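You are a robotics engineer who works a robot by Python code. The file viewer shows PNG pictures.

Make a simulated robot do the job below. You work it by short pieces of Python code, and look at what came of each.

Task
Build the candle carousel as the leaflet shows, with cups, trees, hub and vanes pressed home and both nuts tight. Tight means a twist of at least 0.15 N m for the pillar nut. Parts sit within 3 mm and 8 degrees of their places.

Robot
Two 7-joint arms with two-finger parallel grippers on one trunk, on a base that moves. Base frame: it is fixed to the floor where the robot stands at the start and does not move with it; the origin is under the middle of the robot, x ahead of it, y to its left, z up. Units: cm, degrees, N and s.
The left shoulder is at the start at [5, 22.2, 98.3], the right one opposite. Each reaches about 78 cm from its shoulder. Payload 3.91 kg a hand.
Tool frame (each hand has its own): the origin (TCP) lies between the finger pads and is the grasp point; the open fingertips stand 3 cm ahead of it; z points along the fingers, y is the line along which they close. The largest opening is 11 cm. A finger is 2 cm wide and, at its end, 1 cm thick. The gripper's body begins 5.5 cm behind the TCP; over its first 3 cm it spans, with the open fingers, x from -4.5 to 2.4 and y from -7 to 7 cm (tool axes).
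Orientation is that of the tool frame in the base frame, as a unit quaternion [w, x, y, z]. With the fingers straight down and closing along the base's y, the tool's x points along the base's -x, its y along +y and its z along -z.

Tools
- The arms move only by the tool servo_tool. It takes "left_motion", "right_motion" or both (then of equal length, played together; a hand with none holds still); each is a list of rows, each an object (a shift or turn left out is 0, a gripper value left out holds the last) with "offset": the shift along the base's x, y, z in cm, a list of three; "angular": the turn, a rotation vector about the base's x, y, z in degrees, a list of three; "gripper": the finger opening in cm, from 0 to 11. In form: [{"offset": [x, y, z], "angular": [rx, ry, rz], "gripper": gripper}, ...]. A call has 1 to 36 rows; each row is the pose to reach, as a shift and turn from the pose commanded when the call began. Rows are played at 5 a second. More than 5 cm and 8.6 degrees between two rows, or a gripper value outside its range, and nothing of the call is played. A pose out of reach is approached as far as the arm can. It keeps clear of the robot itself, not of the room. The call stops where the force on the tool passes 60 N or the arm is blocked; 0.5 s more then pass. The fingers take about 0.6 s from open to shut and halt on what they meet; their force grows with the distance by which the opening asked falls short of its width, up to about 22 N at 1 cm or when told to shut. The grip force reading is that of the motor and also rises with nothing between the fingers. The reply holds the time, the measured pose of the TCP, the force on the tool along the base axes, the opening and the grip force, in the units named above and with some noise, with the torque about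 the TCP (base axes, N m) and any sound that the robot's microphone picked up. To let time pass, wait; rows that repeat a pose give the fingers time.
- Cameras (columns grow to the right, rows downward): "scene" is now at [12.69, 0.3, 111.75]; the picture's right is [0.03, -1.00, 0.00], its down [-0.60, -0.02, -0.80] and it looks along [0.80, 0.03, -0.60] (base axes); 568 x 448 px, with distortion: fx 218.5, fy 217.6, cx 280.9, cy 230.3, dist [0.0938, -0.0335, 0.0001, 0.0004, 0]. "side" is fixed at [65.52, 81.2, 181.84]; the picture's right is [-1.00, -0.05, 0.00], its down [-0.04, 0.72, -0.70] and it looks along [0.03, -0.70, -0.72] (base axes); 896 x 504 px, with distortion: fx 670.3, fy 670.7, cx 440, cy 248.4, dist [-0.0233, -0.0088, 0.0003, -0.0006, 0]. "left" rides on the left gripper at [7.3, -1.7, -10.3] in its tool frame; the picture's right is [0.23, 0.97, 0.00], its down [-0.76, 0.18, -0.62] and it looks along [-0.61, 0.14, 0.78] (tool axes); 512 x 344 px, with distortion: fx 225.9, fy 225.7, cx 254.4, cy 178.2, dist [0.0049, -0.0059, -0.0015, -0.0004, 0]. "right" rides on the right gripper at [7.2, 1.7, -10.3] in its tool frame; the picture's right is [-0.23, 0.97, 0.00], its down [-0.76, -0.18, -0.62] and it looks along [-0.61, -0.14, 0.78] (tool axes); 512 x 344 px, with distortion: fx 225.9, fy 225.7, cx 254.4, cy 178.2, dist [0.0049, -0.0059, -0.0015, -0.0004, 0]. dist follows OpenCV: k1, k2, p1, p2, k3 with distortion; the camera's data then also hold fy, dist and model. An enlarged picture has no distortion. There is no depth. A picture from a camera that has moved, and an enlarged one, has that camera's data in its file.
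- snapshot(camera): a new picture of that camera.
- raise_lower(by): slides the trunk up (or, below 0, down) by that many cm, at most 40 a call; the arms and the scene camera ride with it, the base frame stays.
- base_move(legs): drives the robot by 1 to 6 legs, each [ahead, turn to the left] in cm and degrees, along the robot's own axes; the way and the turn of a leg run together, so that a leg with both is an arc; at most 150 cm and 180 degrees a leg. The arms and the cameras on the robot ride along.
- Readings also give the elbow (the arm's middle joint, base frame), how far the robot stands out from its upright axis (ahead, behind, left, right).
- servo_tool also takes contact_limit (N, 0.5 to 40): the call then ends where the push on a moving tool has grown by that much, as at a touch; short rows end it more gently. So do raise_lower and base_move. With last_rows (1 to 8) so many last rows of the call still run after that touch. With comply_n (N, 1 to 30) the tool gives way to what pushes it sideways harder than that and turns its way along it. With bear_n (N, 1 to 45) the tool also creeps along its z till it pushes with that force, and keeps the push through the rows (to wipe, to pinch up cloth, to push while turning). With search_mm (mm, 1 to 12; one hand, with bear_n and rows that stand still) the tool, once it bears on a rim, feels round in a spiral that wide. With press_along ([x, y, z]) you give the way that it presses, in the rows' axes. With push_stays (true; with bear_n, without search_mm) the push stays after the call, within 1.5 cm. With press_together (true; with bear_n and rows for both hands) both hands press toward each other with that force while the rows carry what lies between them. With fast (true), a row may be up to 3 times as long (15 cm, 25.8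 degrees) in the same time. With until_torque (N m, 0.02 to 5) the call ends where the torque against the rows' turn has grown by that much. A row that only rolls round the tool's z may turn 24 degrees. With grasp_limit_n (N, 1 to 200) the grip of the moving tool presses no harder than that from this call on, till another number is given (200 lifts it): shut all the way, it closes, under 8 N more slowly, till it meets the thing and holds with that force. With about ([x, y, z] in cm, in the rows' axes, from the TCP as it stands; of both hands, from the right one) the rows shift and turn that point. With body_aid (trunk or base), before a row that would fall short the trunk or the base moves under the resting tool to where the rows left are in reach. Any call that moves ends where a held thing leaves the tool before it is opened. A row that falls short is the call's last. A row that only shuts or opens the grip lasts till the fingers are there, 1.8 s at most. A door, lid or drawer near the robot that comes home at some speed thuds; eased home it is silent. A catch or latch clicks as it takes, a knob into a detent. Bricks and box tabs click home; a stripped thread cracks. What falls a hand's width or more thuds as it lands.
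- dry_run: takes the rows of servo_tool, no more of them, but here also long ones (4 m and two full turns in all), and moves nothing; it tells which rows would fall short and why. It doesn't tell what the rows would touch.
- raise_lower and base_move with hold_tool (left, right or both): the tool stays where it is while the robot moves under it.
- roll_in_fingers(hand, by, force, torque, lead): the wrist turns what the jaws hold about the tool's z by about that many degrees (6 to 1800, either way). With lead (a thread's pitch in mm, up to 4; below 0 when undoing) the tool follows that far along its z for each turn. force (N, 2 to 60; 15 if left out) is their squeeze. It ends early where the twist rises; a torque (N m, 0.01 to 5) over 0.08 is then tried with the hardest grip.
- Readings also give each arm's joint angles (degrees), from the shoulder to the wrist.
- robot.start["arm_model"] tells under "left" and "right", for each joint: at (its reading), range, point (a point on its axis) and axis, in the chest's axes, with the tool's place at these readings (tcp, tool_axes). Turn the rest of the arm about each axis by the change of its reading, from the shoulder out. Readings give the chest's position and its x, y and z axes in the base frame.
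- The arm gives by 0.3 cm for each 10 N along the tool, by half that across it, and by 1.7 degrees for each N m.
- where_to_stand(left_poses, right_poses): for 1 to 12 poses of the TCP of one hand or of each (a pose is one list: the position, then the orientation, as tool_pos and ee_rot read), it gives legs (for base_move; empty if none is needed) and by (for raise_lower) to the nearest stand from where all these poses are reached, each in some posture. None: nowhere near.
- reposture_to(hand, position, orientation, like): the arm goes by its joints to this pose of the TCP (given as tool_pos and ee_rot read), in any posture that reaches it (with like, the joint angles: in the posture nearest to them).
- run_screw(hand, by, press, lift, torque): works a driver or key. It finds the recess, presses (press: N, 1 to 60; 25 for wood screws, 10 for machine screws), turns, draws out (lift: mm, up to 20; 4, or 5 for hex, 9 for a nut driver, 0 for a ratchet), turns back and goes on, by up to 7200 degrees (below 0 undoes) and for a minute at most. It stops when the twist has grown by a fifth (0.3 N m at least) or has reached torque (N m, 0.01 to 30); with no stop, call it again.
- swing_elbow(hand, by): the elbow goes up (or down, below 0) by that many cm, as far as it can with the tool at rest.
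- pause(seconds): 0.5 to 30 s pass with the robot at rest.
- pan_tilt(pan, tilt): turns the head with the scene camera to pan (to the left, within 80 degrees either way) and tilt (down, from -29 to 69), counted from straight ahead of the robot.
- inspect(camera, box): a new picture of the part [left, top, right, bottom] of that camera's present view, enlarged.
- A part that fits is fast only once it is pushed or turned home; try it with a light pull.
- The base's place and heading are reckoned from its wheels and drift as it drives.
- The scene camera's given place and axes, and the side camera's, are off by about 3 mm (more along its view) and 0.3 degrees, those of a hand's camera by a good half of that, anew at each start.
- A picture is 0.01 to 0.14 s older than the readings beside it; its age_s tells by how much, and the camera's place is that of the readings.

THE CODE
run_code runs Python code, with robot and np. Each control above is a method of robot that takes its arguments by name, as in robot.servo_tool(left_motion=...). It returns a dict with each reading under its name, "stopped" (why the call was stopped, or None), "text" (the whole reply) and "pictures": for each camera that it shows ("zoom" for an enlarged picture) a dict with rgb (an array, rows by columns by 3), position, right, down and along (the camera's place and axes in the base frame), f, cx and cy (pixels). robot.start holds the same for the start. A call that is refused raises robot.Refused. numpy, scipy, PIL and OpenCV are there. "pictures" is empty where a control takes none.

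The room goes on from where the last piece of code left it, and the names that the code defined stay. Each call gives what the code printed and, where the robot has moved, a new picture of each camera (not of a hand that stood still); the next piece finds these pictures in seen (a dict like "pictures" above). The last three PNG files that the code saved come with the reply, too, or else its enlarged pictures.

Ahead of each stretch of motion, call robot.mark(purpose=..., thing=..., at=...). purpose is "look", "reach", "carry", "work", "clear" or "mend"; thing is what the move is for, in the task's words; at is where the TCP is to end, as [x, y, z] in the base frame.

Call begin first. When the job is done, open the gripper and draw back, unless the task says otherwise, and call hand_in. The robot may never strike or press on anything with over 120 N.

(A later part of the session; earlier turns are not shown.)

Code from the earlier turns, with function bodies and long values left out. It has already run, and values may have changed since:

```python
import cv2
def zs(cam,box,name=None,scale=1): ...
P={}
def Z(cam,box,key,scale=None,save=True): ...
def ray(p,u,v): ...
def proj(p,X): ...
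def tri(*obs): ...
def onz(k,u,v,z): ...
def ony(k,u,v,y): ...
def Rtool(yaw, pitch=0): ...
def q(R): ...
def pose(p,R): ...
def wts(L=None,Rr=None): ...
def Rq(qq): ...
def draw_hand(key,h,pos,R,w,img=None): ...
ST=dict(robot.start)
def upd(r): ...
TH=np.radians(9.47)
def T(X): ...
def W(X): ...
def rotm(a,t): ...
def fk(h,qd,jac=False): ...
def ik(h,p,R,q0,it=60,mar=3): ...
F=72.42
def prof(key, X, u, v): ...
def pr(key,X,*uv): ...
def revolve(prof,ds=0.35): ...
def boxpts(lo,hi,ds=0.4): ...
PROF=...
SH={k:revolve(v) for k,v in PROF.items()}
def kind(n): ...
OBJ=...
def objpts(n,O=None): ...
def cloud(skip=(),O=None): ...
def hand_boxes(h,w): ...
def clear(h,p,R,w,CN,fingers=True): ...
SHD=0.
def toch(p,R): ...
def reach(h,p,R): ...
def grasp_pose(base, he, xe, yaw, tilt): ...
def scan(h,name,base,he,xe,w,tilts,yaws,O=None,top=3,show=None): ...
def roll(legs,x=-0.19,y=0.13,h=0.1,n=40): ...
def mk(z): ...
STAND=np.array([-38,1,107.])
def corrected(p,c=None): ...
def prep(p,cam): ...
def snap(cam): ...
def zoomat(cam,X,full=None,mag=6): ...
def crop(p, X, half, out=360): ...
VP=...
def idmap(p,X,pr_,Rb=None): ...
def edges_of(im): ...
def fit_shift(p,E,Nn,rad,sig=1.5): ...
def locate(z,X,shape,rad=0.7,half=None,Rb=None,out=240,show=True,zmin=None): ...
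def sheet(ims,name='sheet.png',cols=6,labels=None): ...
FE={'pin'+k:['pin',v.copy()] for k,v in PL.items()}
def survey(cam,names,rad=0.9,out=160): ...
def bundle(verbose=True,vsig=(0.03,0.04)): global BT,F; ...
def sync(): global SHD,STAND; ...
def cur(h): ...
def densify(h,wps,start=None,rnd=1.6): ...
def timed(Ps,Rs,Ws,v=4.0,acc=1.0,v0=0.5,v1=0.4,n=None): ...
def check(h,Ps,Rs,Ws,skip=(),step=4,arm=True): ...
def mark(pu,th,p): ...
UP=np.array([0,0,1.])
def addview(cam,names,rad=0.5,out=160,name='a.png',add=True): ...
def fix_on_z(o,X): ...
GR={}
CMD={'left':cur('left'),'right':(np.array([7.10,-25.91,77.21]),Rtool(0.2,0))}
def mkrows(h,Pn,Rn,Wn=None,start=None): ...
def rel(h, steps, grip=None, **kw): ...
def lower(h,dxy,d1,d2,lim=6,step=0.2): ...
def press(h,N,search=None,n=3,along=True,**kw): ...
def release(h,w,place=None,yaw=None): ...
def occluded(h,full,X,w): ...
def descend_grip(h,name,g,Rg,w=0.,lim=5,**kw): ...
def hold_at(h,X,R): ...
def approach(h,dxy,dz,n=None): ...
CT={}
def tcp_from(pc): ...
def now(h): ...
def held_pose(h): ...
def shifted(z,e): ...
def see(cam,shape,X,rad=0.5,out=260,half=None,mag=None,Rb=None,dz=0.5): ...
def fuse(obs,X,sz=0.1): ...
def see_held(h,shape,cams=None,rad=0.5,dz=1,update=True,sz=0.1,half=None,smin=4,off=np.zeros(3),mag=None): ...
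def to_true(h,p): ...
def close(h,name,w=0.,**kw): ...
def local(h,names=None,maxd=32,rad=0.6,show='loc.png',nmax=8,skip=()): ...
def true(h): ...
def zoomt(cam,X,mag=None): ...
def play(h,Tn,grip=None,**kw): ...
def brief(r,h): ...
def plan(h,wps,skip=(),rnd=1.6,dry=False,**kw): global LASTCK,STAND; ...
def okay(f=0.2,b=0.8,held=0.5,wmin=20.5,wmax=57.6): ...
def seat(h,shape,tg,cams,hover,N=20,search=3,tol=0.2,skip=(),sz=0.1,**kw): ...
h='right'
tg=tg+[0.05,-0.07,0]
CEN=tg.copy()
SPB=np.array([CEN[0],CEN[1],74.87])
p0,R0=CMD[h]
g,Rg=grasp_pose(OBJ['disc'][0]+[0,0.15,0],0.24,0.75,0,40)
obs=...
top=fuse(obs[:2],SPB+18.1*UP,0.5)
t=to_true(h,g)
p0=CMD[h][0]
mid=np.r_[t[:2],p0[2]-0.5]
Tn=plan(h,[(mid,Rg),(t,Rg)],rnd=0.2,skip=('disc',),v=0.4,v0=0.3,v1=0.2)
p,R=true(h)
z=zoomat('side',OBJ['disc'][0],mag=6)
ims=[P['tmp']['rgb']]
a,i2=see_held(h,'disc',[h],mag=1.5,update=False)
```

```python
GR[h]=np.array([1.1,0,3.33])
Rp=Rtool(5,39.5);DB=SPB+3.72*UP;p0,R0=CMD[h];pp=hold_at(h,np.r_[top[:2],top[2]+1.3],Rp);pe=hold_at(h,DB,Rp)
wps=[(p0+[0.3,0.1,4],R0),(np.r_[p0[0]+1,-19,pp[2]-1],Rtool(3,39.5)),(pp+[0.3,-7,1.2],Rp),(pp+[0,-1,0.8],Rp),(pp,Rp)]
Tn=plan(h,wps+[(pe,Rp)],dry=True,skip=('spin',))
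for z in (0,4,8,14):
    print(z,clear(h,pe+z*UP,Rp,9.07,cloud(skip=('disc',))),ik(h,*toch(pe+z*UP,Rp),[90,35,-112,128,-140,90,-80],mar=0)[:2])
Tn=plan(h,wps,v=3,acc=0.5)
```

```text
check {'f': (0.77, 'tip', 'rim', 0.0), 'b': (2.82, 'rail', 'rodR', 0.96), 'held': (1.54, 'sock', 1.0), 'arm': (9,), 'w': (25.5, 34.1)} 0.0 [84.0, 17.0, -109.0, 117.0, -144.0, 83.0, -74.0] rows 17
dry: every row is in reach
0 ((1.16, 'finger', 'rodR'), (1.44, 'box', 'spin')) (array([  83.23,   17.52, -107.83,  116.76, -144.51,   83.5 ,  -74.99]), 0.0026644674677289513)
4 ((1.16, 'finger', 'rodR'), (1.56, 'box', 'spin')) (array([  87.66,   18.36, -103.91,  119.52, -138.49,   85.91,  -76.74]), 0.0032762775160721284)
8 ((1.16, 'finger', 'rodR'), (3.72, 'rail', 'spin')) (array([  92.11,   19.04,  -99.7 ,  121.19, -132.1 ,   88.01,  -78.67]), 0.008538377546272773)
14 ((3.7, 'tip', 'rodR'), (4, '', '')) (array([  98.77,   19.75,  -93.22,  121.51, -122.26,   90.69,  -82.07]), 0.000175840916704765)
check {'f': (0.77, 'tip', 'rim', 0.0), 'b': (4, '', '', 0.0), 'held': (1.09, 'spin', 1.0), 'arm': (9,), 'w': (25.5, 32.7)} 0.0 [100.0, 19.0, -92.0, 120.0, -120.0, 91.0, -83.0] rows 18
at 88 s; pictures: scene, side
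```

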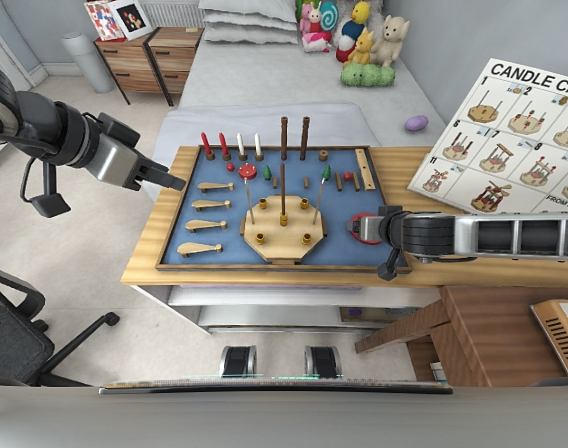

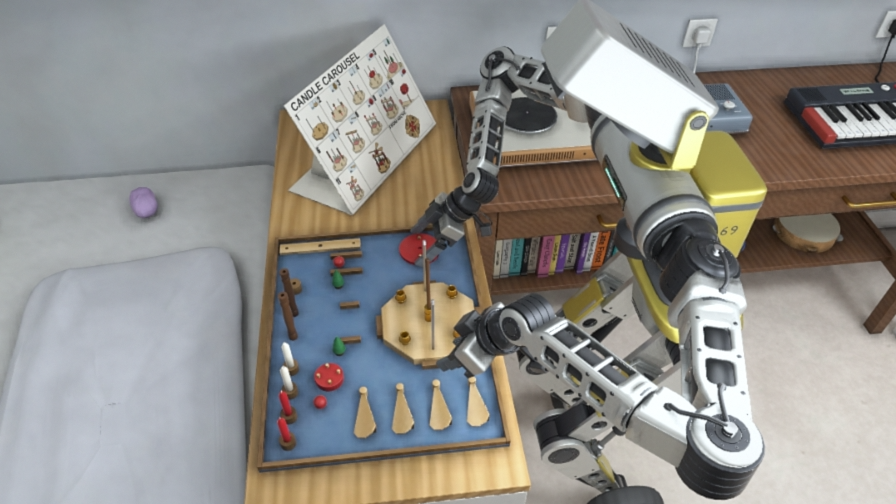

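```python
mark('carry','red disc',pe)
r=play(h,(Tn[0][:2],Tn[1][:2],Tn[2][:2]));local(h,maxd=40,show=None);g0=GR[h].copy()
a,ims=see_held(h,'disc',[h],mag=1.5,update=False)
X,Rb=held_pose(h);o=see(h,'disc',X,mag=1.5,Rb=Rb)[1]
if not r['stopped'] and o['sc']>6 and np.abs(o['sh']).max()<0.15:
    Tn=plan(h,wps,v=3,acc=0.5);r=play(h,Tn);local(h,maxd=45,show=None)
    a,i2=see_held(h,'disc',[h,'side'],mag=None,sz=0.4,update=False);ims+=i2;print(a-top)
    X=held_pose(h)[0];sheet([crop(zoomt(c,X,mag=m),X,5.5,420)['rgb'] for c,m in((h,1.3),('side',6),('scene',4),('left',2))],'b.png')
sheet(ims,'a.png')
```

```text
t 89.3 right [ -1.4  -21.18  77.83] yaw 0.3 tilt 39.4 F [ 0.4  0.5 -0.3] M [-0.01  0.02 -0.04] open 9.07 grip 21.7 q [74, 60, -108, 128, -160, 65, -89]
   miss [ 0.15 -0.01 -0.05]
local right [-0.01  0.04 -0.02  0.12  0.12 -0.01] {'cupFR': 0.01, 'nutR': 0.01} dropped []
  seen right disc [ -0.5  -21.06  74.52] sc 7.8
held [ -0.49 -21.06  74.52] in tool [1.13 0.09 3.31] was [1.1  0.   3.33]
  seen right disc [ -0.52 -21.1   74.52] sc 7.6
check {'f': (1.35, 'tip', 'rim', 0.0), 'b': (4, '', '', 0.0), 'held': (1.09, 'spin', 1.0), 'arm': (9,), 'w': (25.5, 32.7)} 0.0 [100.0, 19.0, -92.0, 120.0, -120.0, 91.0, -83.0] rows 17
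t 93.1 right [-1.31  0.05 97.54] yaw 4.9 tilt 39.7 F [-0.2  0.8 -0.2] M [-0.01  0.01  0.02] open 9.07 grip 22.1 q [98, 19, -90, 120, -122, 93, -84]
   miss [ 0.2  -0.14  0.2 ]
local right [-0.03  0.13 -0.06 -0.04 -0.18 -0.1 ] {'rodL': 0.02, 'treeL': 0.01, 'treeR': 0.0, 'hub': 0.03} dropped ['rodR']
  seen right disc [-0.17  0.22 94.16] sc 4.8
  seen side disc [-0.24  0.12 94.16] sc 6.3
held [-0.24  0.2  94.21] in tool [ 1.05 -0.03  3.31] was [1.1  0.   3.33]
[ 0.01 -0.09  1.44]
at 93 s; pictures: scene, right, side, b.png, a.png
```

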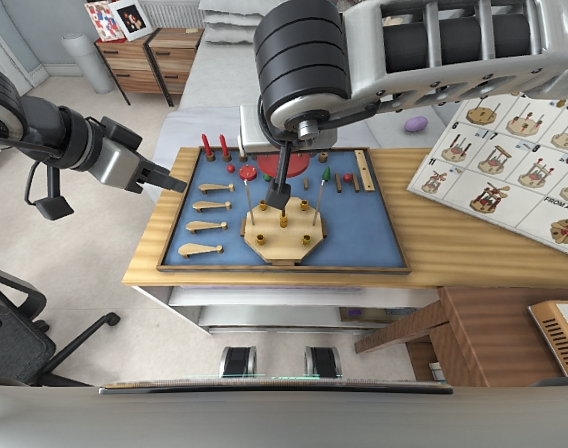

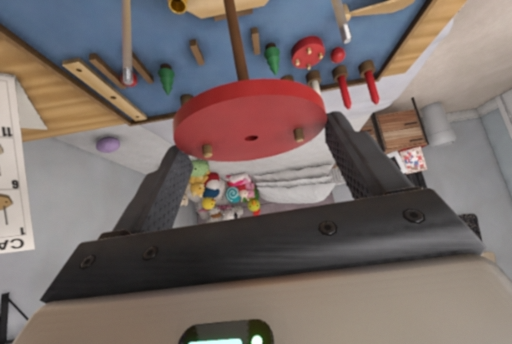

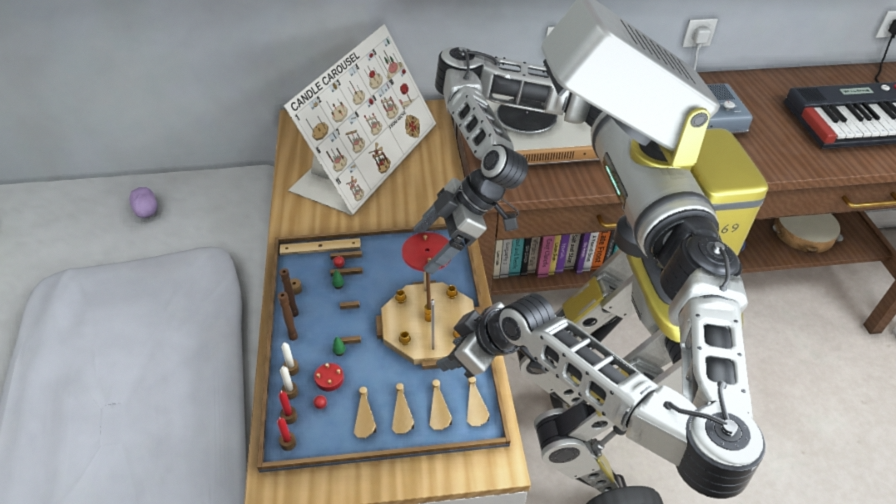

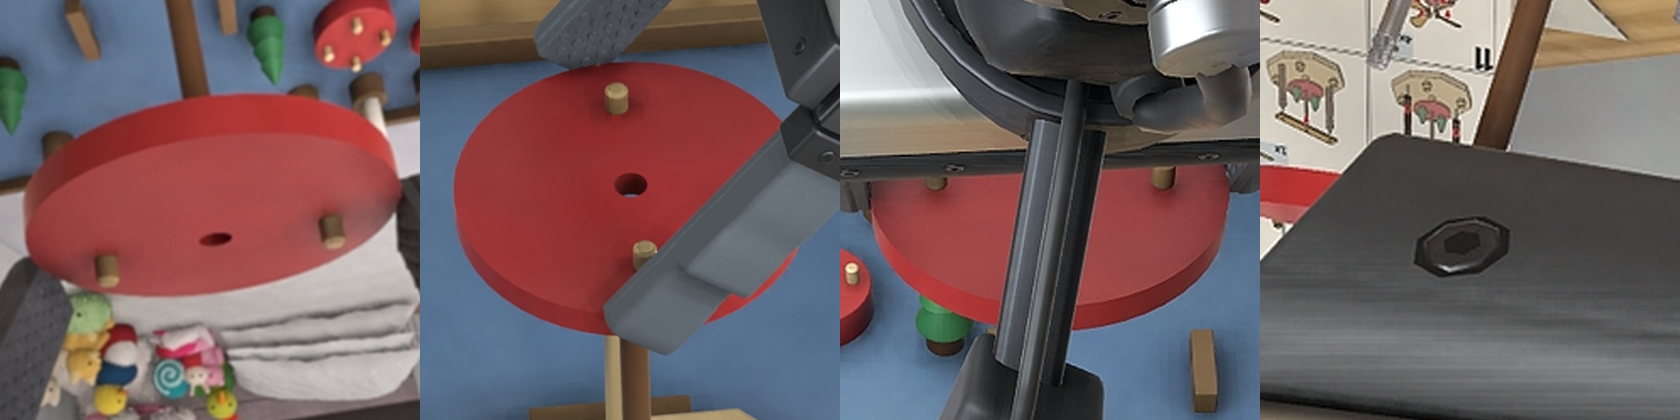

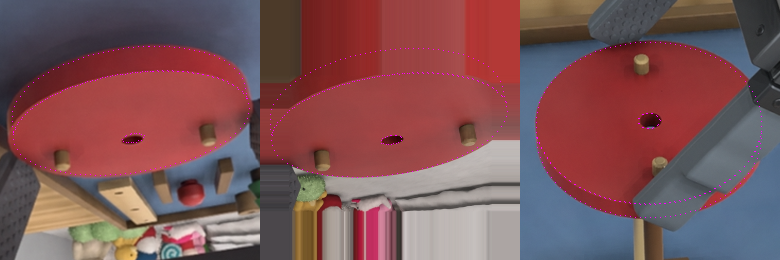

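```python
def shaft_off(cam,A,B,r=0.37,rad=0.4,mag=None):
    # sideways offset (cm) of a rod seen between points A and B
    M=(A+B)/2;c=crop(zoomt(cam,M,mag),M,np.linalg.norm(B-A)/2+0.8,300);t=np.linspace(0,1,40)[:,None];pts=A+(B-A)*t
    d=M-c['position'];s=np.cross(d,B-A);s/=np.linalg.norm(s);g=cv2.GaussianBlur(c['rgb'].astype(np.float32),(0,0),1.2)
    def samp(X):
        uv=proj(c,X).astype(np.float32);return cv2.remap(g,uv[None,:,0].copy(),uv[None,:,1].copy(),cv2.INTER_LINEAR)[0]
    offs=np.arange(-rad,rad,0.01);sc=[sum(np.sqrt(np.linalg.norm(samp(pts+s*(o+k*r+0.03))-samp(pts+s*(o+k*r-0.03)),axis=1)).mean() for k in(-1,1)) for o in offs]
    o=offs[int(np.argmax(sc))];im=c['rgb'].copy()
    for k in(-1,1):
        for x,y in np.round(proj(c,pts+s*(o+k*r))).astype(int):
            if 0<=x<300 and 0<=y<300: im[y,x]=(255,0,255)
    print('  shaft',cam,(s*o).round(2),'sc %.1f'%max(sc));return s*o,im
VP['h42']=[(0.43,0),(0.42,0)]
def disc_vs_top():
    local(h,maxd=45,show=None);a,ims=see_held(h,'h42',[h,'side'],rad=0.3,sz=0.3,off=0.8*UP,dz=0,half=0.9,smin=2.5)
    ax=(top-SPB)/np.linalg.norm(top-SPB);o1,i1=shaft_off(h,top-6.5*ax,top-3.5*ax);print('disc-top',a-top,'shaft',o1);return a,ims+[i1],o1
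a,ims,o1=disc_vs_top()
approach(h,(top+o1-a)[:2],a[2]-top[2]-0.35)
a,i2,o1=disc_vs_top();sheet(ims+i2,'a.png')
```

```text
local right [-0.03  0.13 -0.06 -0.04 -0.18 -0.1 ] {'rodL': 0.02, 'treeL': 0.01, 'treeR': 0.0, 'hub': 0.03} dropped ['rodR']
  seen right h42 [-0.14  0.26 94.96] sc 11.5
  seen side h42 [-0.31  0.09 94.96] sc 8.1
held [-0.3   0.24 94.26] in tool [1.07 0.01 3.23] was [1.1  0.   3.33]
  shaft right [ 0.    0.08 -0.  ] sc 16.7
disc-top [-0.06 -0.06  1.48] shaft [ 0.    0.08 -0.  ]
t 94.0 right [-1.28  0.27 96.3 ] yaw 5.0 tilt 39.6 F [-0.4  0.8  1. ] M [ 0.03 -0.    0.05] open 9.07 grip 22.2 q [96, 19, -91, 120, -124, 92, -83]
   miss [ 0.17 -0.05  0.09]
local right [-0.07  0.18 -0.12 -0.02 -0.09 -0.15] {'rodL': 0.02, 'treeL': 0.02, 'vane1': 0.01, 'treeR': 0.01, 'hub': 0.01} dropped ['rodR']
  seen right h42 [-0.35  0.55 93.84] sc 11.3
  seen side h42 [-0.3   0.41 93.84] sc 8.4
held [-0.31  0.51 93.06] in tool [1.08 0.01 3.19] was [1.07 0.01 3.23]
  shaft right [ 0.01  0.1  -0.  ] sc 17.7
disc-top [-0.06  0.21  0.29] shaft [ 0.01  0.1  -0.  ]
at 94 s; pictures: scene, right, side, a.png
```

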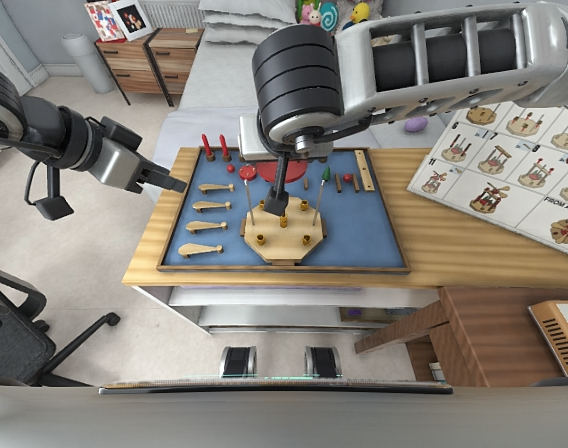

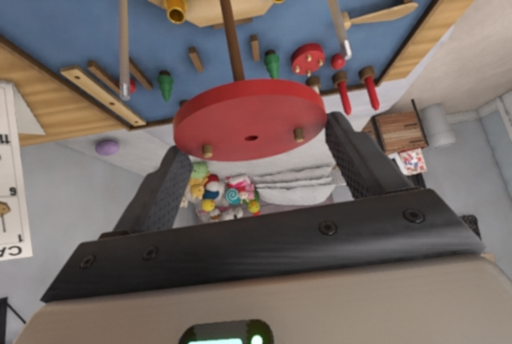

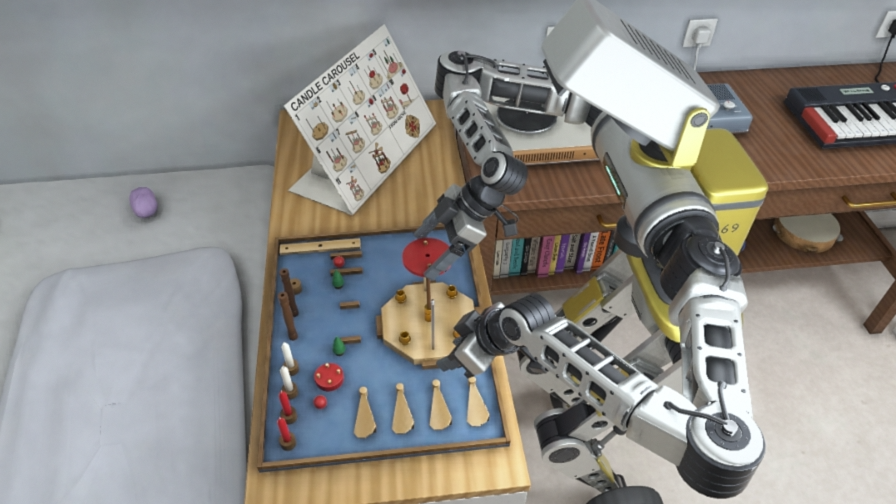

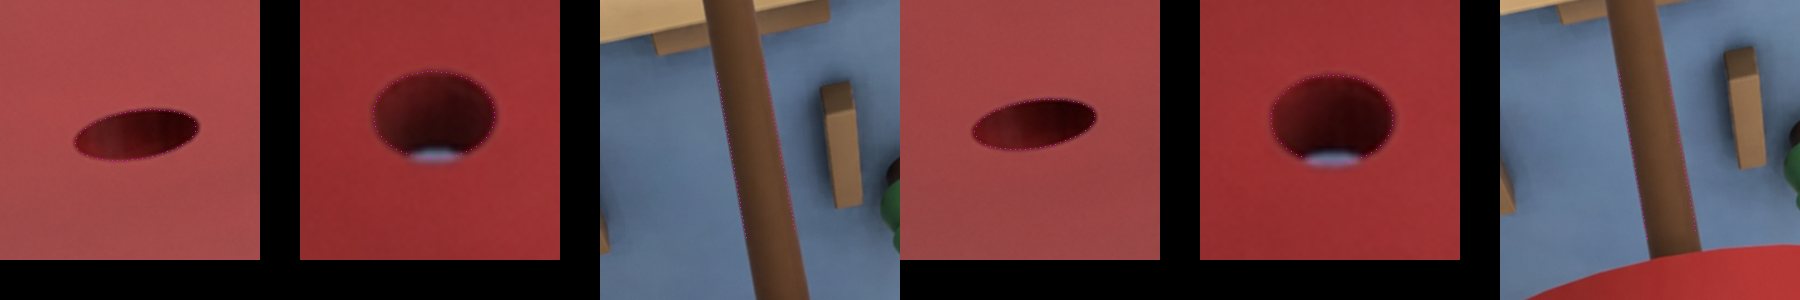

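```python
r=lower(h,[0.03,-0.12],0.1,1.7,lim=2.5,step=0.2)
local(h,maxd=45,show=None);X=held_pose(h)[0];print(X-top)
sheet([crop(zoomt(c,X,mag=m),X+0.8*UP,hf,400)['rgb'] for c,m,hf in((h,1.3,5.5),('side',6,3))],'b.png')
```

```text
t 96.5 right [-1.27  0.12 94.48] yaw 5.0 tilt 39.6 F [ 0.1  0.1 -0.4] M [-0.01 -0.02  0.  ] open 9.07 grip 21.7 q [95, 19, -94, 120, -126, 91, -82]
   miss [ 0.15 -0.08  0.07]
local right [-0.05  0.18 -0.08  0.08 -0.04  0.  ] {'rodL': 0.04, 'rodR': 0.03, 'treeL': 0.02, 'vane1': 0.02, 'pilL': 0.01, 'treeR': 0.01, 'pilR': 0.03, 'hub': 0.02} dropped []
[ 0.01  0.08 -1.5 ]
at 97 s; pictures: scene, right, side, b.png
```

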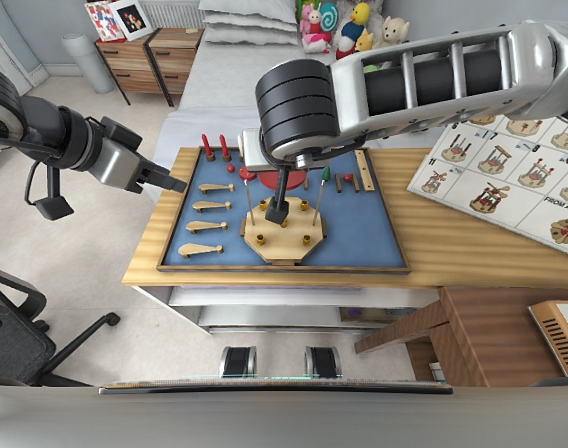

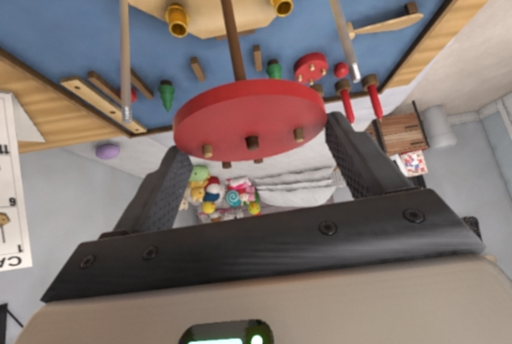

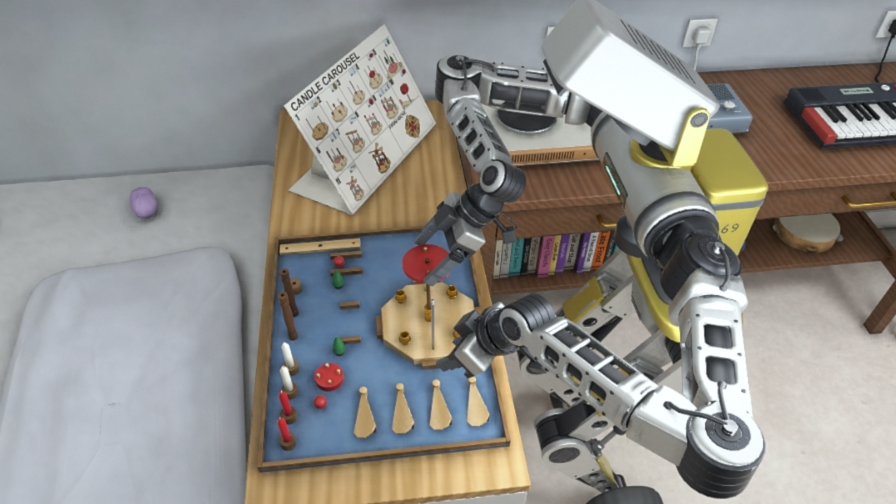

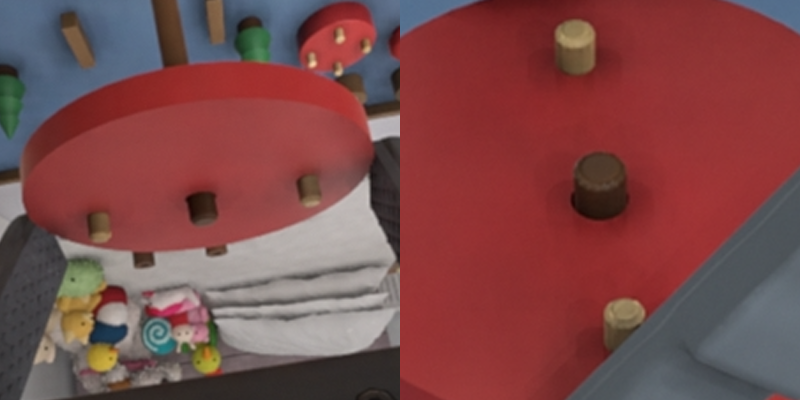

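```python
X=held_pose(h)[0];d=DB-X;n=14
st=[np.r_[d[:2]*min(1,(i+1)/7),(d[2]+1.5)*(i+1)/n] for i in range(n)]
r=rel(h,st,contact_limit=3);local(h,maxd=45,show=None);X=held_pose(h)[0];print(X-DB)
if not r['stopped']:
    r=lower(h,(DB-X)[:2]*0.7,X[2]-DB[2]-0.4,0.8,lim=2.5,step=0.16);local(h,maxd=45,show=None);X=held_pose(h)[0];print(X-DB)
sheet([crop(zoomt(c,X,mag=m),X,hf,400)['rgb'] for c,m,hf in((h,1.3,5.5),('side',6,5),('left',2.5,5))],'b.png')
```

```text
t 101.4 right [-1.62 -0.32 83.28] yaw 4.9 tilt 39.8 F [ 0.7 -0.  -0.7] M [-0.04 -0.01  0.  ] open 9.07 grip 22.3 q [84, 18, -106, 118, -144, 84, -76]
   miss [ 0.04 -0.07  0.06]
local right [ 0.    0.14 -0.05  0.09 -0.09 -0.09] {'sock': 0.02, 'vane2': 0.01, 'candW2': 0.0} dropped ['treeL']
[-0.09 -0.07  1.55]
t 103.5 right [-1.42 -0.29 81.82] yaw 4.8 tilt 39.7 F [0.9 0.1 0.3] M [ 0.04 -0.03 -0.01] open 9.07 grip 21.8 q [82, 18, -108, 116, -146, 83, -75]
   >> stopped in row 8 (right hand): the force on the tool changed by as much as was asked; the commanded pose now lies on the row's line, as far along as the tool got
   miss [ 0.18 -0.09  0.54]
local right [ 0.04  0.02 -0.03  0.08  0.15  0.06] {'cupNR': 0.01, 'vane3': 0.01, 'vane2': 0.01, 'treeL': 0.02} dropped []
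[ 0.12 -0.06 -0.02]
at 104 s; pictures: scene, right, side, b.png
```

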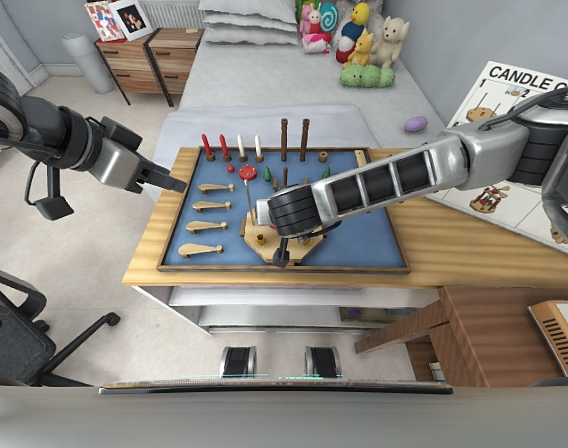

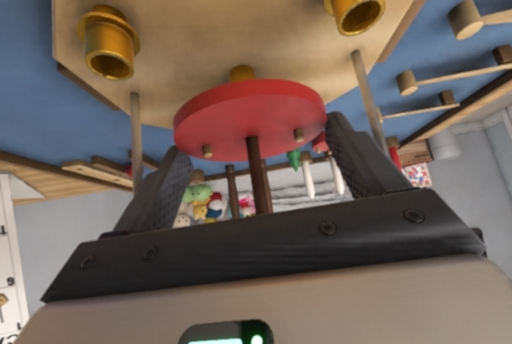

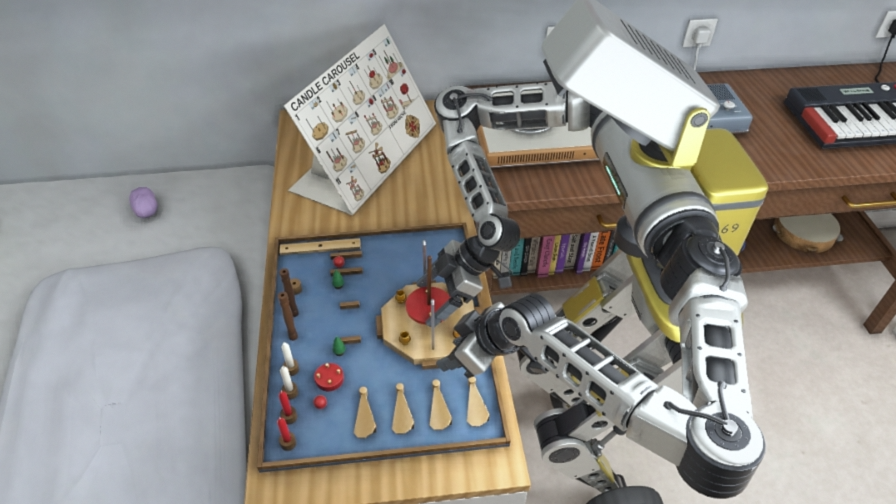

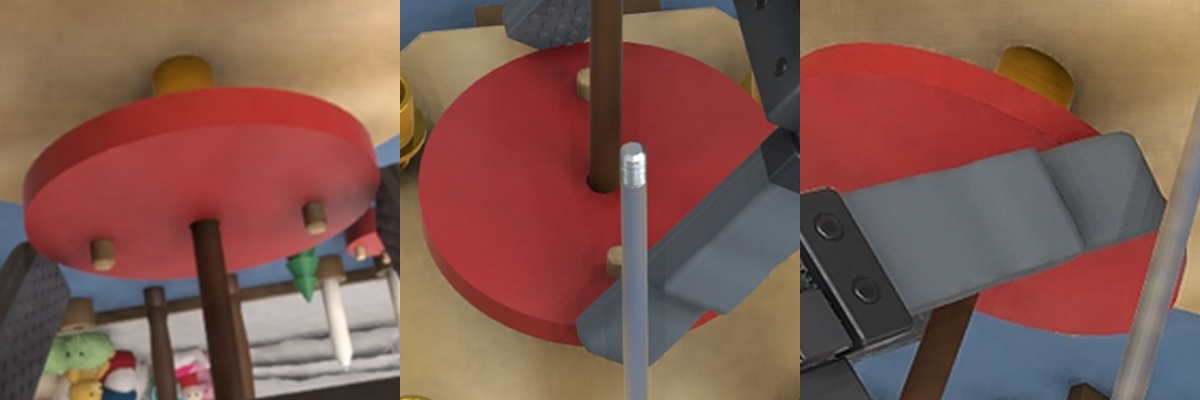

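```python
mark('clear','red disc',CMD[h][0]+[-4,0,4]);release(h,9.8,DB,yaw=0)
FE['sock'][1]=CEN.copy();FE.pop('sock');FE['spin']=['spintop',top.copy()];SOCK=CEN.copy()
def sync():
    global STAND,SHD
    STAND=T(ST['chest position']);SHD=np.degrees(np.arctan2(ST['chest axes'][0][1],ST['chest axes'][0][0])-TH)
FE.pop('spin')
p0,R0=CMD[h];g,Rg=grasp_pose(OBJ['treeR'][0],0.85,-0.05,10,35)
Tn=plan(h,[(p0+[-4.5,-0.4,2.5],R0,9.8),([-6.3,-7,85.5],Rtool(8,37),6),([-4.5,-17,87],Rg,3.4),([8,-17.5,86],Rg,3.4),(g+[-3.2,-0.8,3.4],Rg,3.4),(g+[-2.2,-0.4,2.0],Rg,3.4)],dry=True,rnd=1.2)
if okay():
    mark('reach','tree',g);r=play(h,Tn);local(h,maxd=40);print(true(h)[0]-g)
    DPN={}
    for s_,k in((1,'L'),(-1,'R')):
        X=DB+[0,2.93*s_,0.8];ob=[see(c,'pin',X,0.6)[1] for c in('scene','side','left')];DPN[k]=(X,ob);print(k,fuse([o for o in ob if o['sc']>5],X,0.3)-DB)
    sheet([o['im'] for k in DPN for o in DPN[k][1]],'a.png')
```

```text
t 104.1 right [-1.42 -0.3  81.8 ] yaw 4.8 tilt 39.7 F [ 0.6  0.2 -0.6] M [ 0.01 -0.03 -0.02] open 9.79 grip 0.0 q [82, 18, -108, 116, -146, 83, -75]
check {'f': (0.25, 'tip', 'disc', 0.0), 'b': (1.15, 'box', 'spin', 0.0), 'held': (9,), 'arm': (4.2, 'rodR', 1.0), 'w': (24.2, 44.8)} 0.0 [84.0, 33.0, -110.0, 88.0, -130.0, 47.0, -112.0] rows 15
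dry: every row is in reach
t 107.6 right [ 13.76 -13.56  77.94] yaw 10.1 tilt 35.0 F [ 0.1 -0.5  0.6] M [-0.03 -0.02 -0.02] open 3.39 grip 0.1 q [84, 34, -110, 90, -130, 48, -112]
   miss [-0.14 -0.13 -0.  ]
local right [ 0.17 -0.05 -0.16 -0.06 -0.04 -0.11] {'treeR': 0.02, 'nutR': 0.01, 'treeL': 0.0, 'candW2': 0.1, 'candW1': 0.07} dropped []
[-2.38 -0.36  1.9 ]
  seen scene pin [-0.52  2.85 79.39] sc 8.7
  seen side pin [-0.45  2.85 79.39] sc 6.3
  seen left pin [-0.48  2.8  79.39] sc 8.6
L [0.01 2.91 0.79]
  seen scene pin [-0.39 -2.97 79.39] sc 7.9
  seen side pin [-0.1  -3.84 79.39] sc 3.1
  seen left pin [-0.38 -2.96 79.39] sc 7.5
R [ 0.1  -2.89  0.79]
at 108 s; pictures: scene, right, side, loc.png, a.png
```

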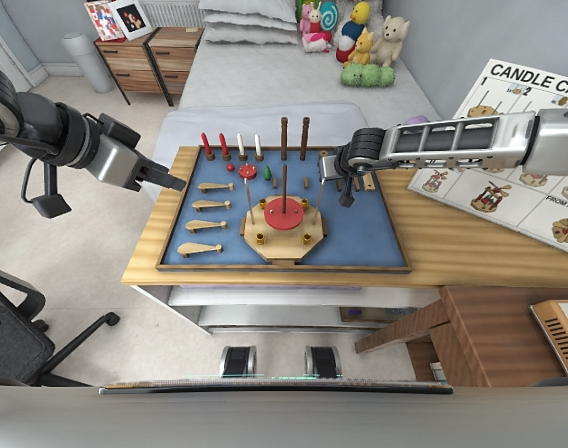

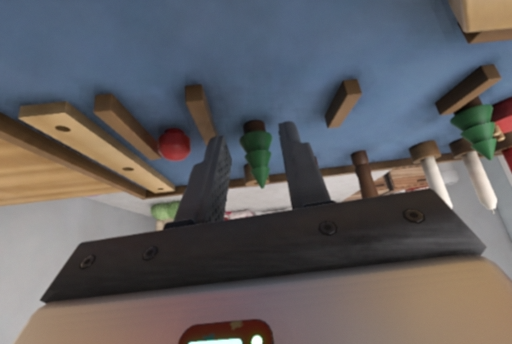

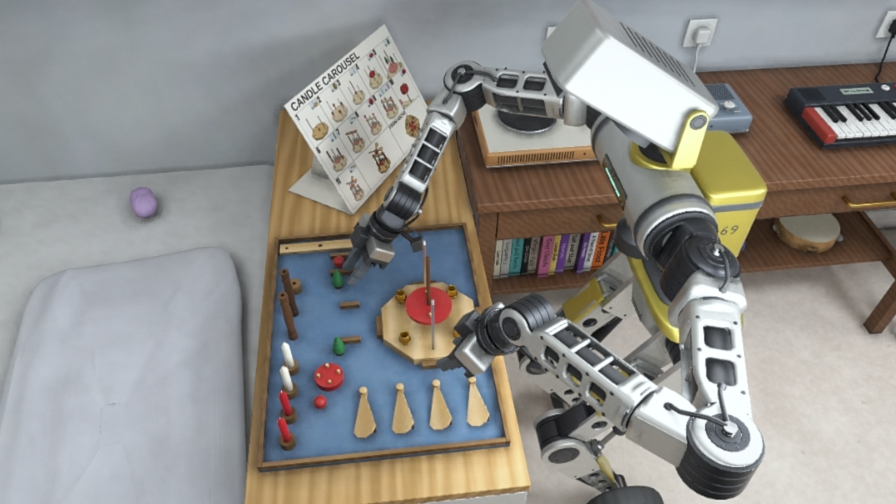

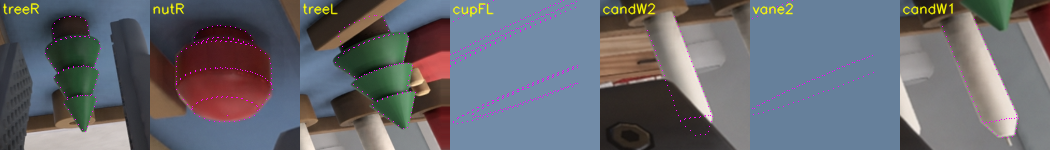

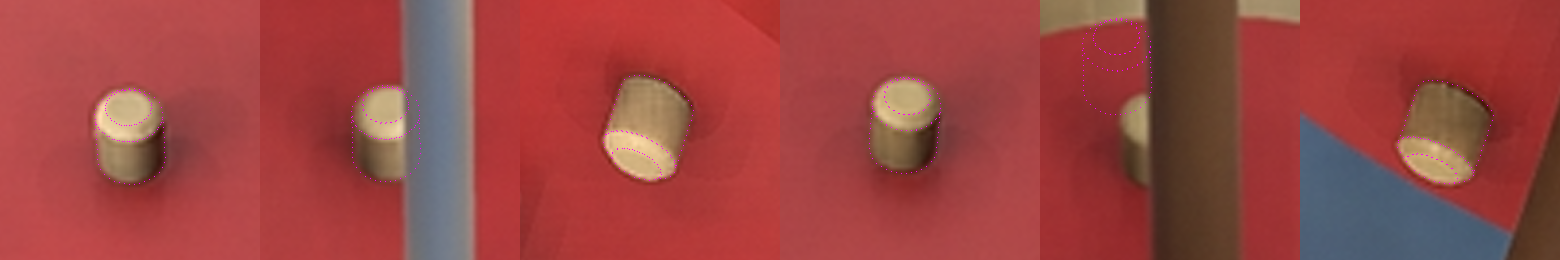

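```python
TP={'L':DB+[0.01,2.91,0.79],'R':DB+[0.10,-2.89,0.79]}
def go_in(h,name,g,Rg,lim=4,v=0.6):
    t=to_true(h,g);Tn=plan(h,[(t,Rg)],skip=(name,),v=v,v0=0.4,v1=0.25);r=play(h,Tn,contact_limit=lim);local(h,maxd=40,show=None);p,R=true(h)
    print('off',p-g,'lowest corner',round((p+R.apply([1,0,3]))[2]-F,2));return r,p-g
def overlay(cam,h,X,half=3,out=400,mag=None):
    p,R=true(h);P['tmp']=crop(zoomt(cam,X,mag),X,half,out);return draw_hand('tmp',h,p,R,ST[h+'_opening'])
r,d=go_in(h,'treeR',g,Rg);X=OBJ['treeR'][0]+2*UP
sheet([overlay('side',h,X),overlay(h,h,X,mag=2.5)],'a.png')
```

```text
check {'f': (0.2, 'tip', 'rails', 0.5), 'b': (4, '', '', 0.0), 'held': (9,), 'arm': (4.2, 'rodR', 0.0), 'w': (44.4, 47.3)} 0.01 [82.0, 29.0, -110.0, 80.0, -128.0, 44.0, -116.0] rows 6
t 109.0 right [ 14.92 -13.22  76.96] yaw 10.2 tilt 35.0 F [0.9 0.1 0.4] M [ 0.01 -0.02  0.  ] open 3.39 grip 0.0 q [83, 32, -110, 86, -130, 46, -114]
   >> stopped in row 4 (right hand): the force on the tool changed by as much as was asked; the commanded pose now lies on the row's line, as far along as the tool got
   miss [-1.35 -0.17  0.92]
local right [ 0.18 -0.06 -0.08 -0.04 -0.11 -0.  ] {'treeR': 0.02, 'nutR': 0.02, 'treeL': 0.02, 'candW2': 0.07, 'candW1': 0.04} dropped []
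off [-1.38 -0.19  1.03] lowest corner 1.28
at 109 s; pictures: scene, right, side, a.png
```

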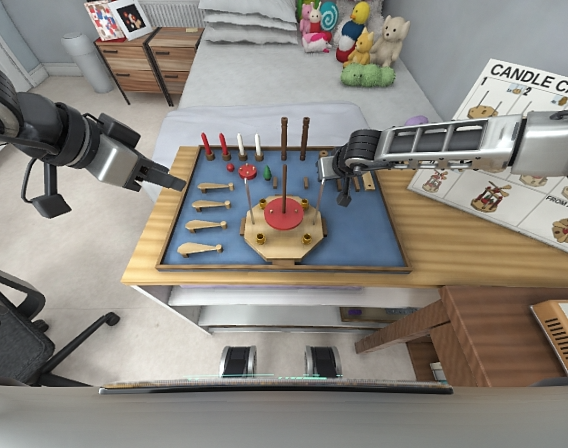

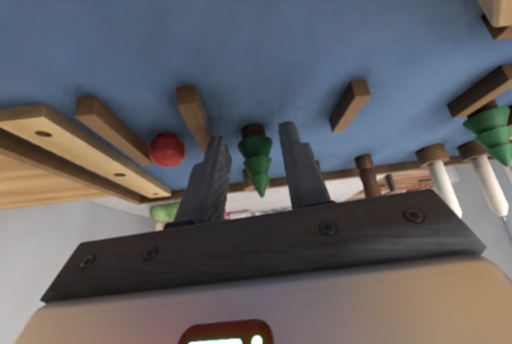

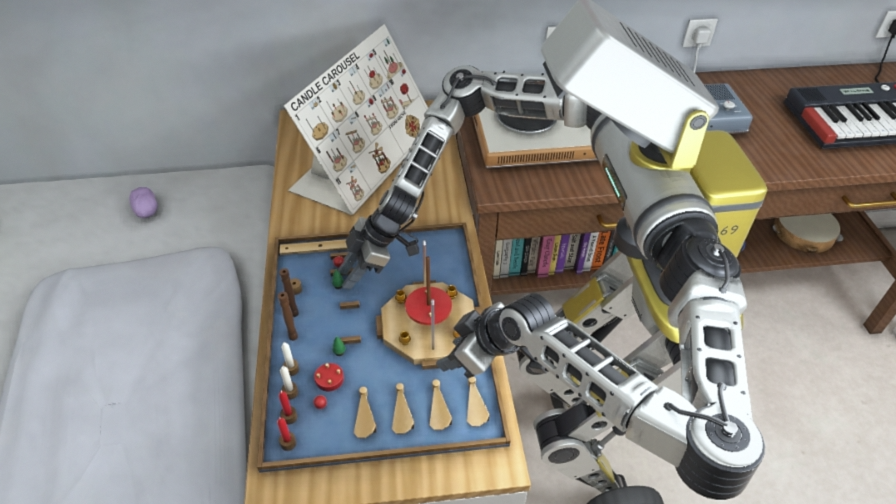

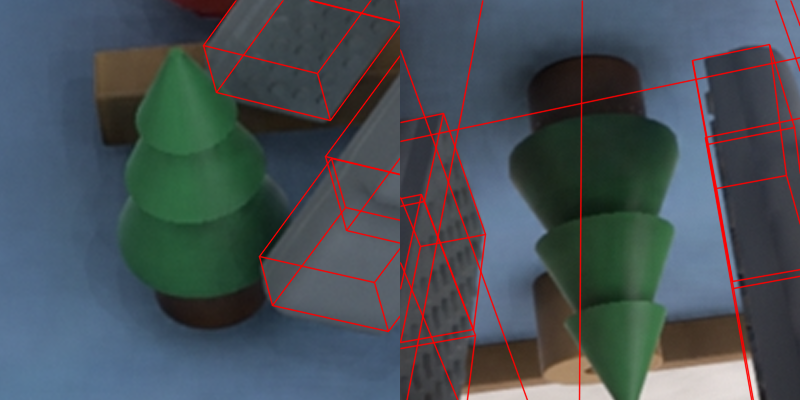

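```python
CT['right']=(CT['right'][0]-[0,0.07,0],CT['right'][1]);CT['left']=(CT['left'][0]-[0,0.16,0],CT['left'][1])
t=to_true(h,g+[0,0.05,0]);p0=CMD[h][0]
Tn=plan(h,[(np.r_[t[:2],p0[2]+0.05],Rg,3.1),(t,Rg,3.1)],skip=('treeR',),rnd=0.15,v=0.45,v0=0.4,v1=0.25);r=play(h,Tn,contact_limit=4);local(h,maxd=40,show=None);p,R=true(h)
print('off',p-g,'lowest corner',round((p+R.apply([1,0,3]))[2]-F,2))
ims=[overlay('side',h,X),crop(zoomt(h,X,2.5),X,3,400)['rgb']]
if not r['stopped'] and np.abs(p-g).max()<0.2:
    close(h,'treeR');a,i2=see_held(h,'tree',[h],mag=2.5,dz=2.5,update=False);ims+=[crop(zoomt('side',X),X,3,400)['rgb']]+i2
sheet(ims,'a.png')
```

```text
check {'f': (0.24, 'tip', 'rails', 0.0), 'b': (4, '', '', 0.0), 'held': (9,), 'arm': (4.1, 'rodR', 0.0), 'w': (45.7, 47.4)} 0.0 [82.0, 29.0, -110.0, 80.0, -128.0, 44.0, -116.0] rows 6
t 110.7 right [ 16.18 -13.11  75.95] yaw 9.7 tilt 35.0 F [-1.2 -0.9  0.5] M [-0.06 -0.02 -0.04] open 3.22 grip 0.1 q [82, 29, -110, 80, -128, 44, -116]
   miss [-0.13 -0.06  0.02]
local right [ 0.18  0.03 -0.13  0.07 -0.05  0.  ] {'treeR': 0.03, 'nutR': 0.02, 'candW2': 0.01} dropped []
off [ 0.11  0.02 -0.09] lowest corner 0.16
t 111.2 right [ 16.18 -13.1   75.95] yaw 9.7 tilt 35.0 F [-0.4  0.2 -0.3] M [-0.02  0.03  0.01] open 2.42 grip 22.1 q [82, 29, -110, 80, -128, 44, -116]
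local right [ 0.16  0.06 -0.11 -0.05  0.03 -0.05] {'nutR': 0.01, 'candW2': 0.01} dropped []
   in tool [ 0.48 -0.03  3.57]
  seen right tree [ 18.13 -12.75  72.67] sc 7.5
held [ 18.03 -12.75  72.69] in tool [ 0.31 -0.09  3.66] was [0.48 0.   3.57]
at 111 s; pictures: scene, right, side, a.png
```

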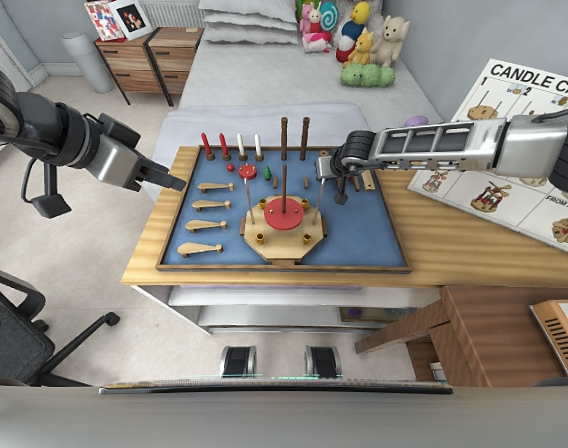

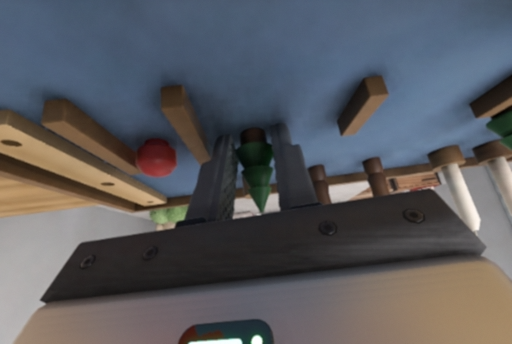

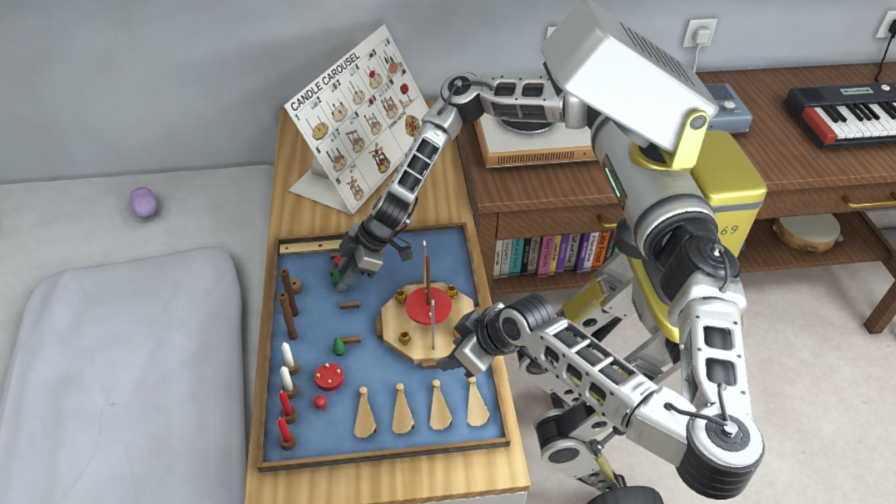

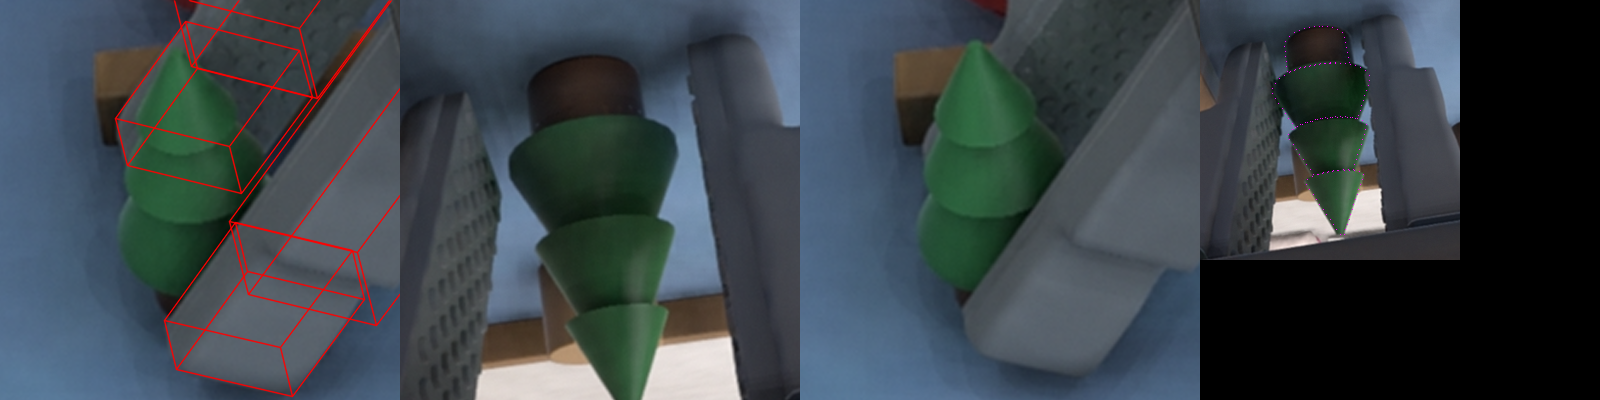

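```python
obs=[see(c,'spintop',top,0.9)[1] for c in('side','scene')];top=fuse(obs,top,0.3);print('top',top-SPB)
SH['spin']=revolve(PROF['spin']);SH['spin'][:,:2]+=SH['spin'][:,2:]/18*(top-SPB)[:2];OBJ['spin'][1]=0
tg=TP['R'];Rp=Rtool(30,35);pp=hold_at(h,tg,Rp);p0,R0=CMD[h];fw=np.array([np.cos(np.radians(30)),np.sin(np.radians(30)),0])
for dz in (0,0.8,1.6):
    for w in (2.45,3.0): print(dz,w,clear(h,pp+dz*UP,Rp,w,cloud(skip=('treeR','disc'))))
Tn=plan(h,[(p0+[0,0,4],R0),([7,-17,85],Rtool(15,35)),([-5.2,-15.5,86],Rtool(20,35)),(pp-5.8*fw+[0,-0.5,2.8],Rp),(pp-2*fw+[0,-0.3,2.0],Rp),(pp-0.5*fw+[0.1,-0.2,1.6],Rp)],dry=True,rnd=1.0)
```

```text
seen side spintop [-0.39 -0.13 92.78] sc 8.1
  seen scene spintop [-0.39 -0.06 92.78] sc 9.3
top [ 0.08  0.   17.93]
0 2.45 ((0.22, 'tip', 'spin'), (0.42, 'rail', 'rodR'))
0 3.0 ((0.18, 'tip', 'spin'), (0.42, 'rail', 'rodR'))
0.8 2.45 ((0.26, 'tip', 'spin'), (0.45, 'rail', 'rodR'))
0.8 3.0 ((0.23, 'tip', 'spin'), (0.45, 'rail', 'rodR'))
1.6 2.45 ((0.23, 'tip', 'spin'), (0.49, 'rail', 'rodR'))
1.6 3.0 ((0.2, 'tip', 'spin'), (0.49, 'rail', 'rodR'))
check {'f': (0.65, 'finger', 'rodR', 0.97), 'b': (0.97, 'rail', 'rodR', 1.0), 'held': (1.59, 'disc', 1.0), 'arm': (4.5, 'rodR', 0.0), 'w': (23.9, 47.4)} 0.02 [90.0, 36.0, -108.0, 125.0, -136.0, 62.0, -105.0] rows 14
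dry: every row is in reach
at 111 s; pictures: scene, side, 796_zoom.png, 798_zoom.png
```

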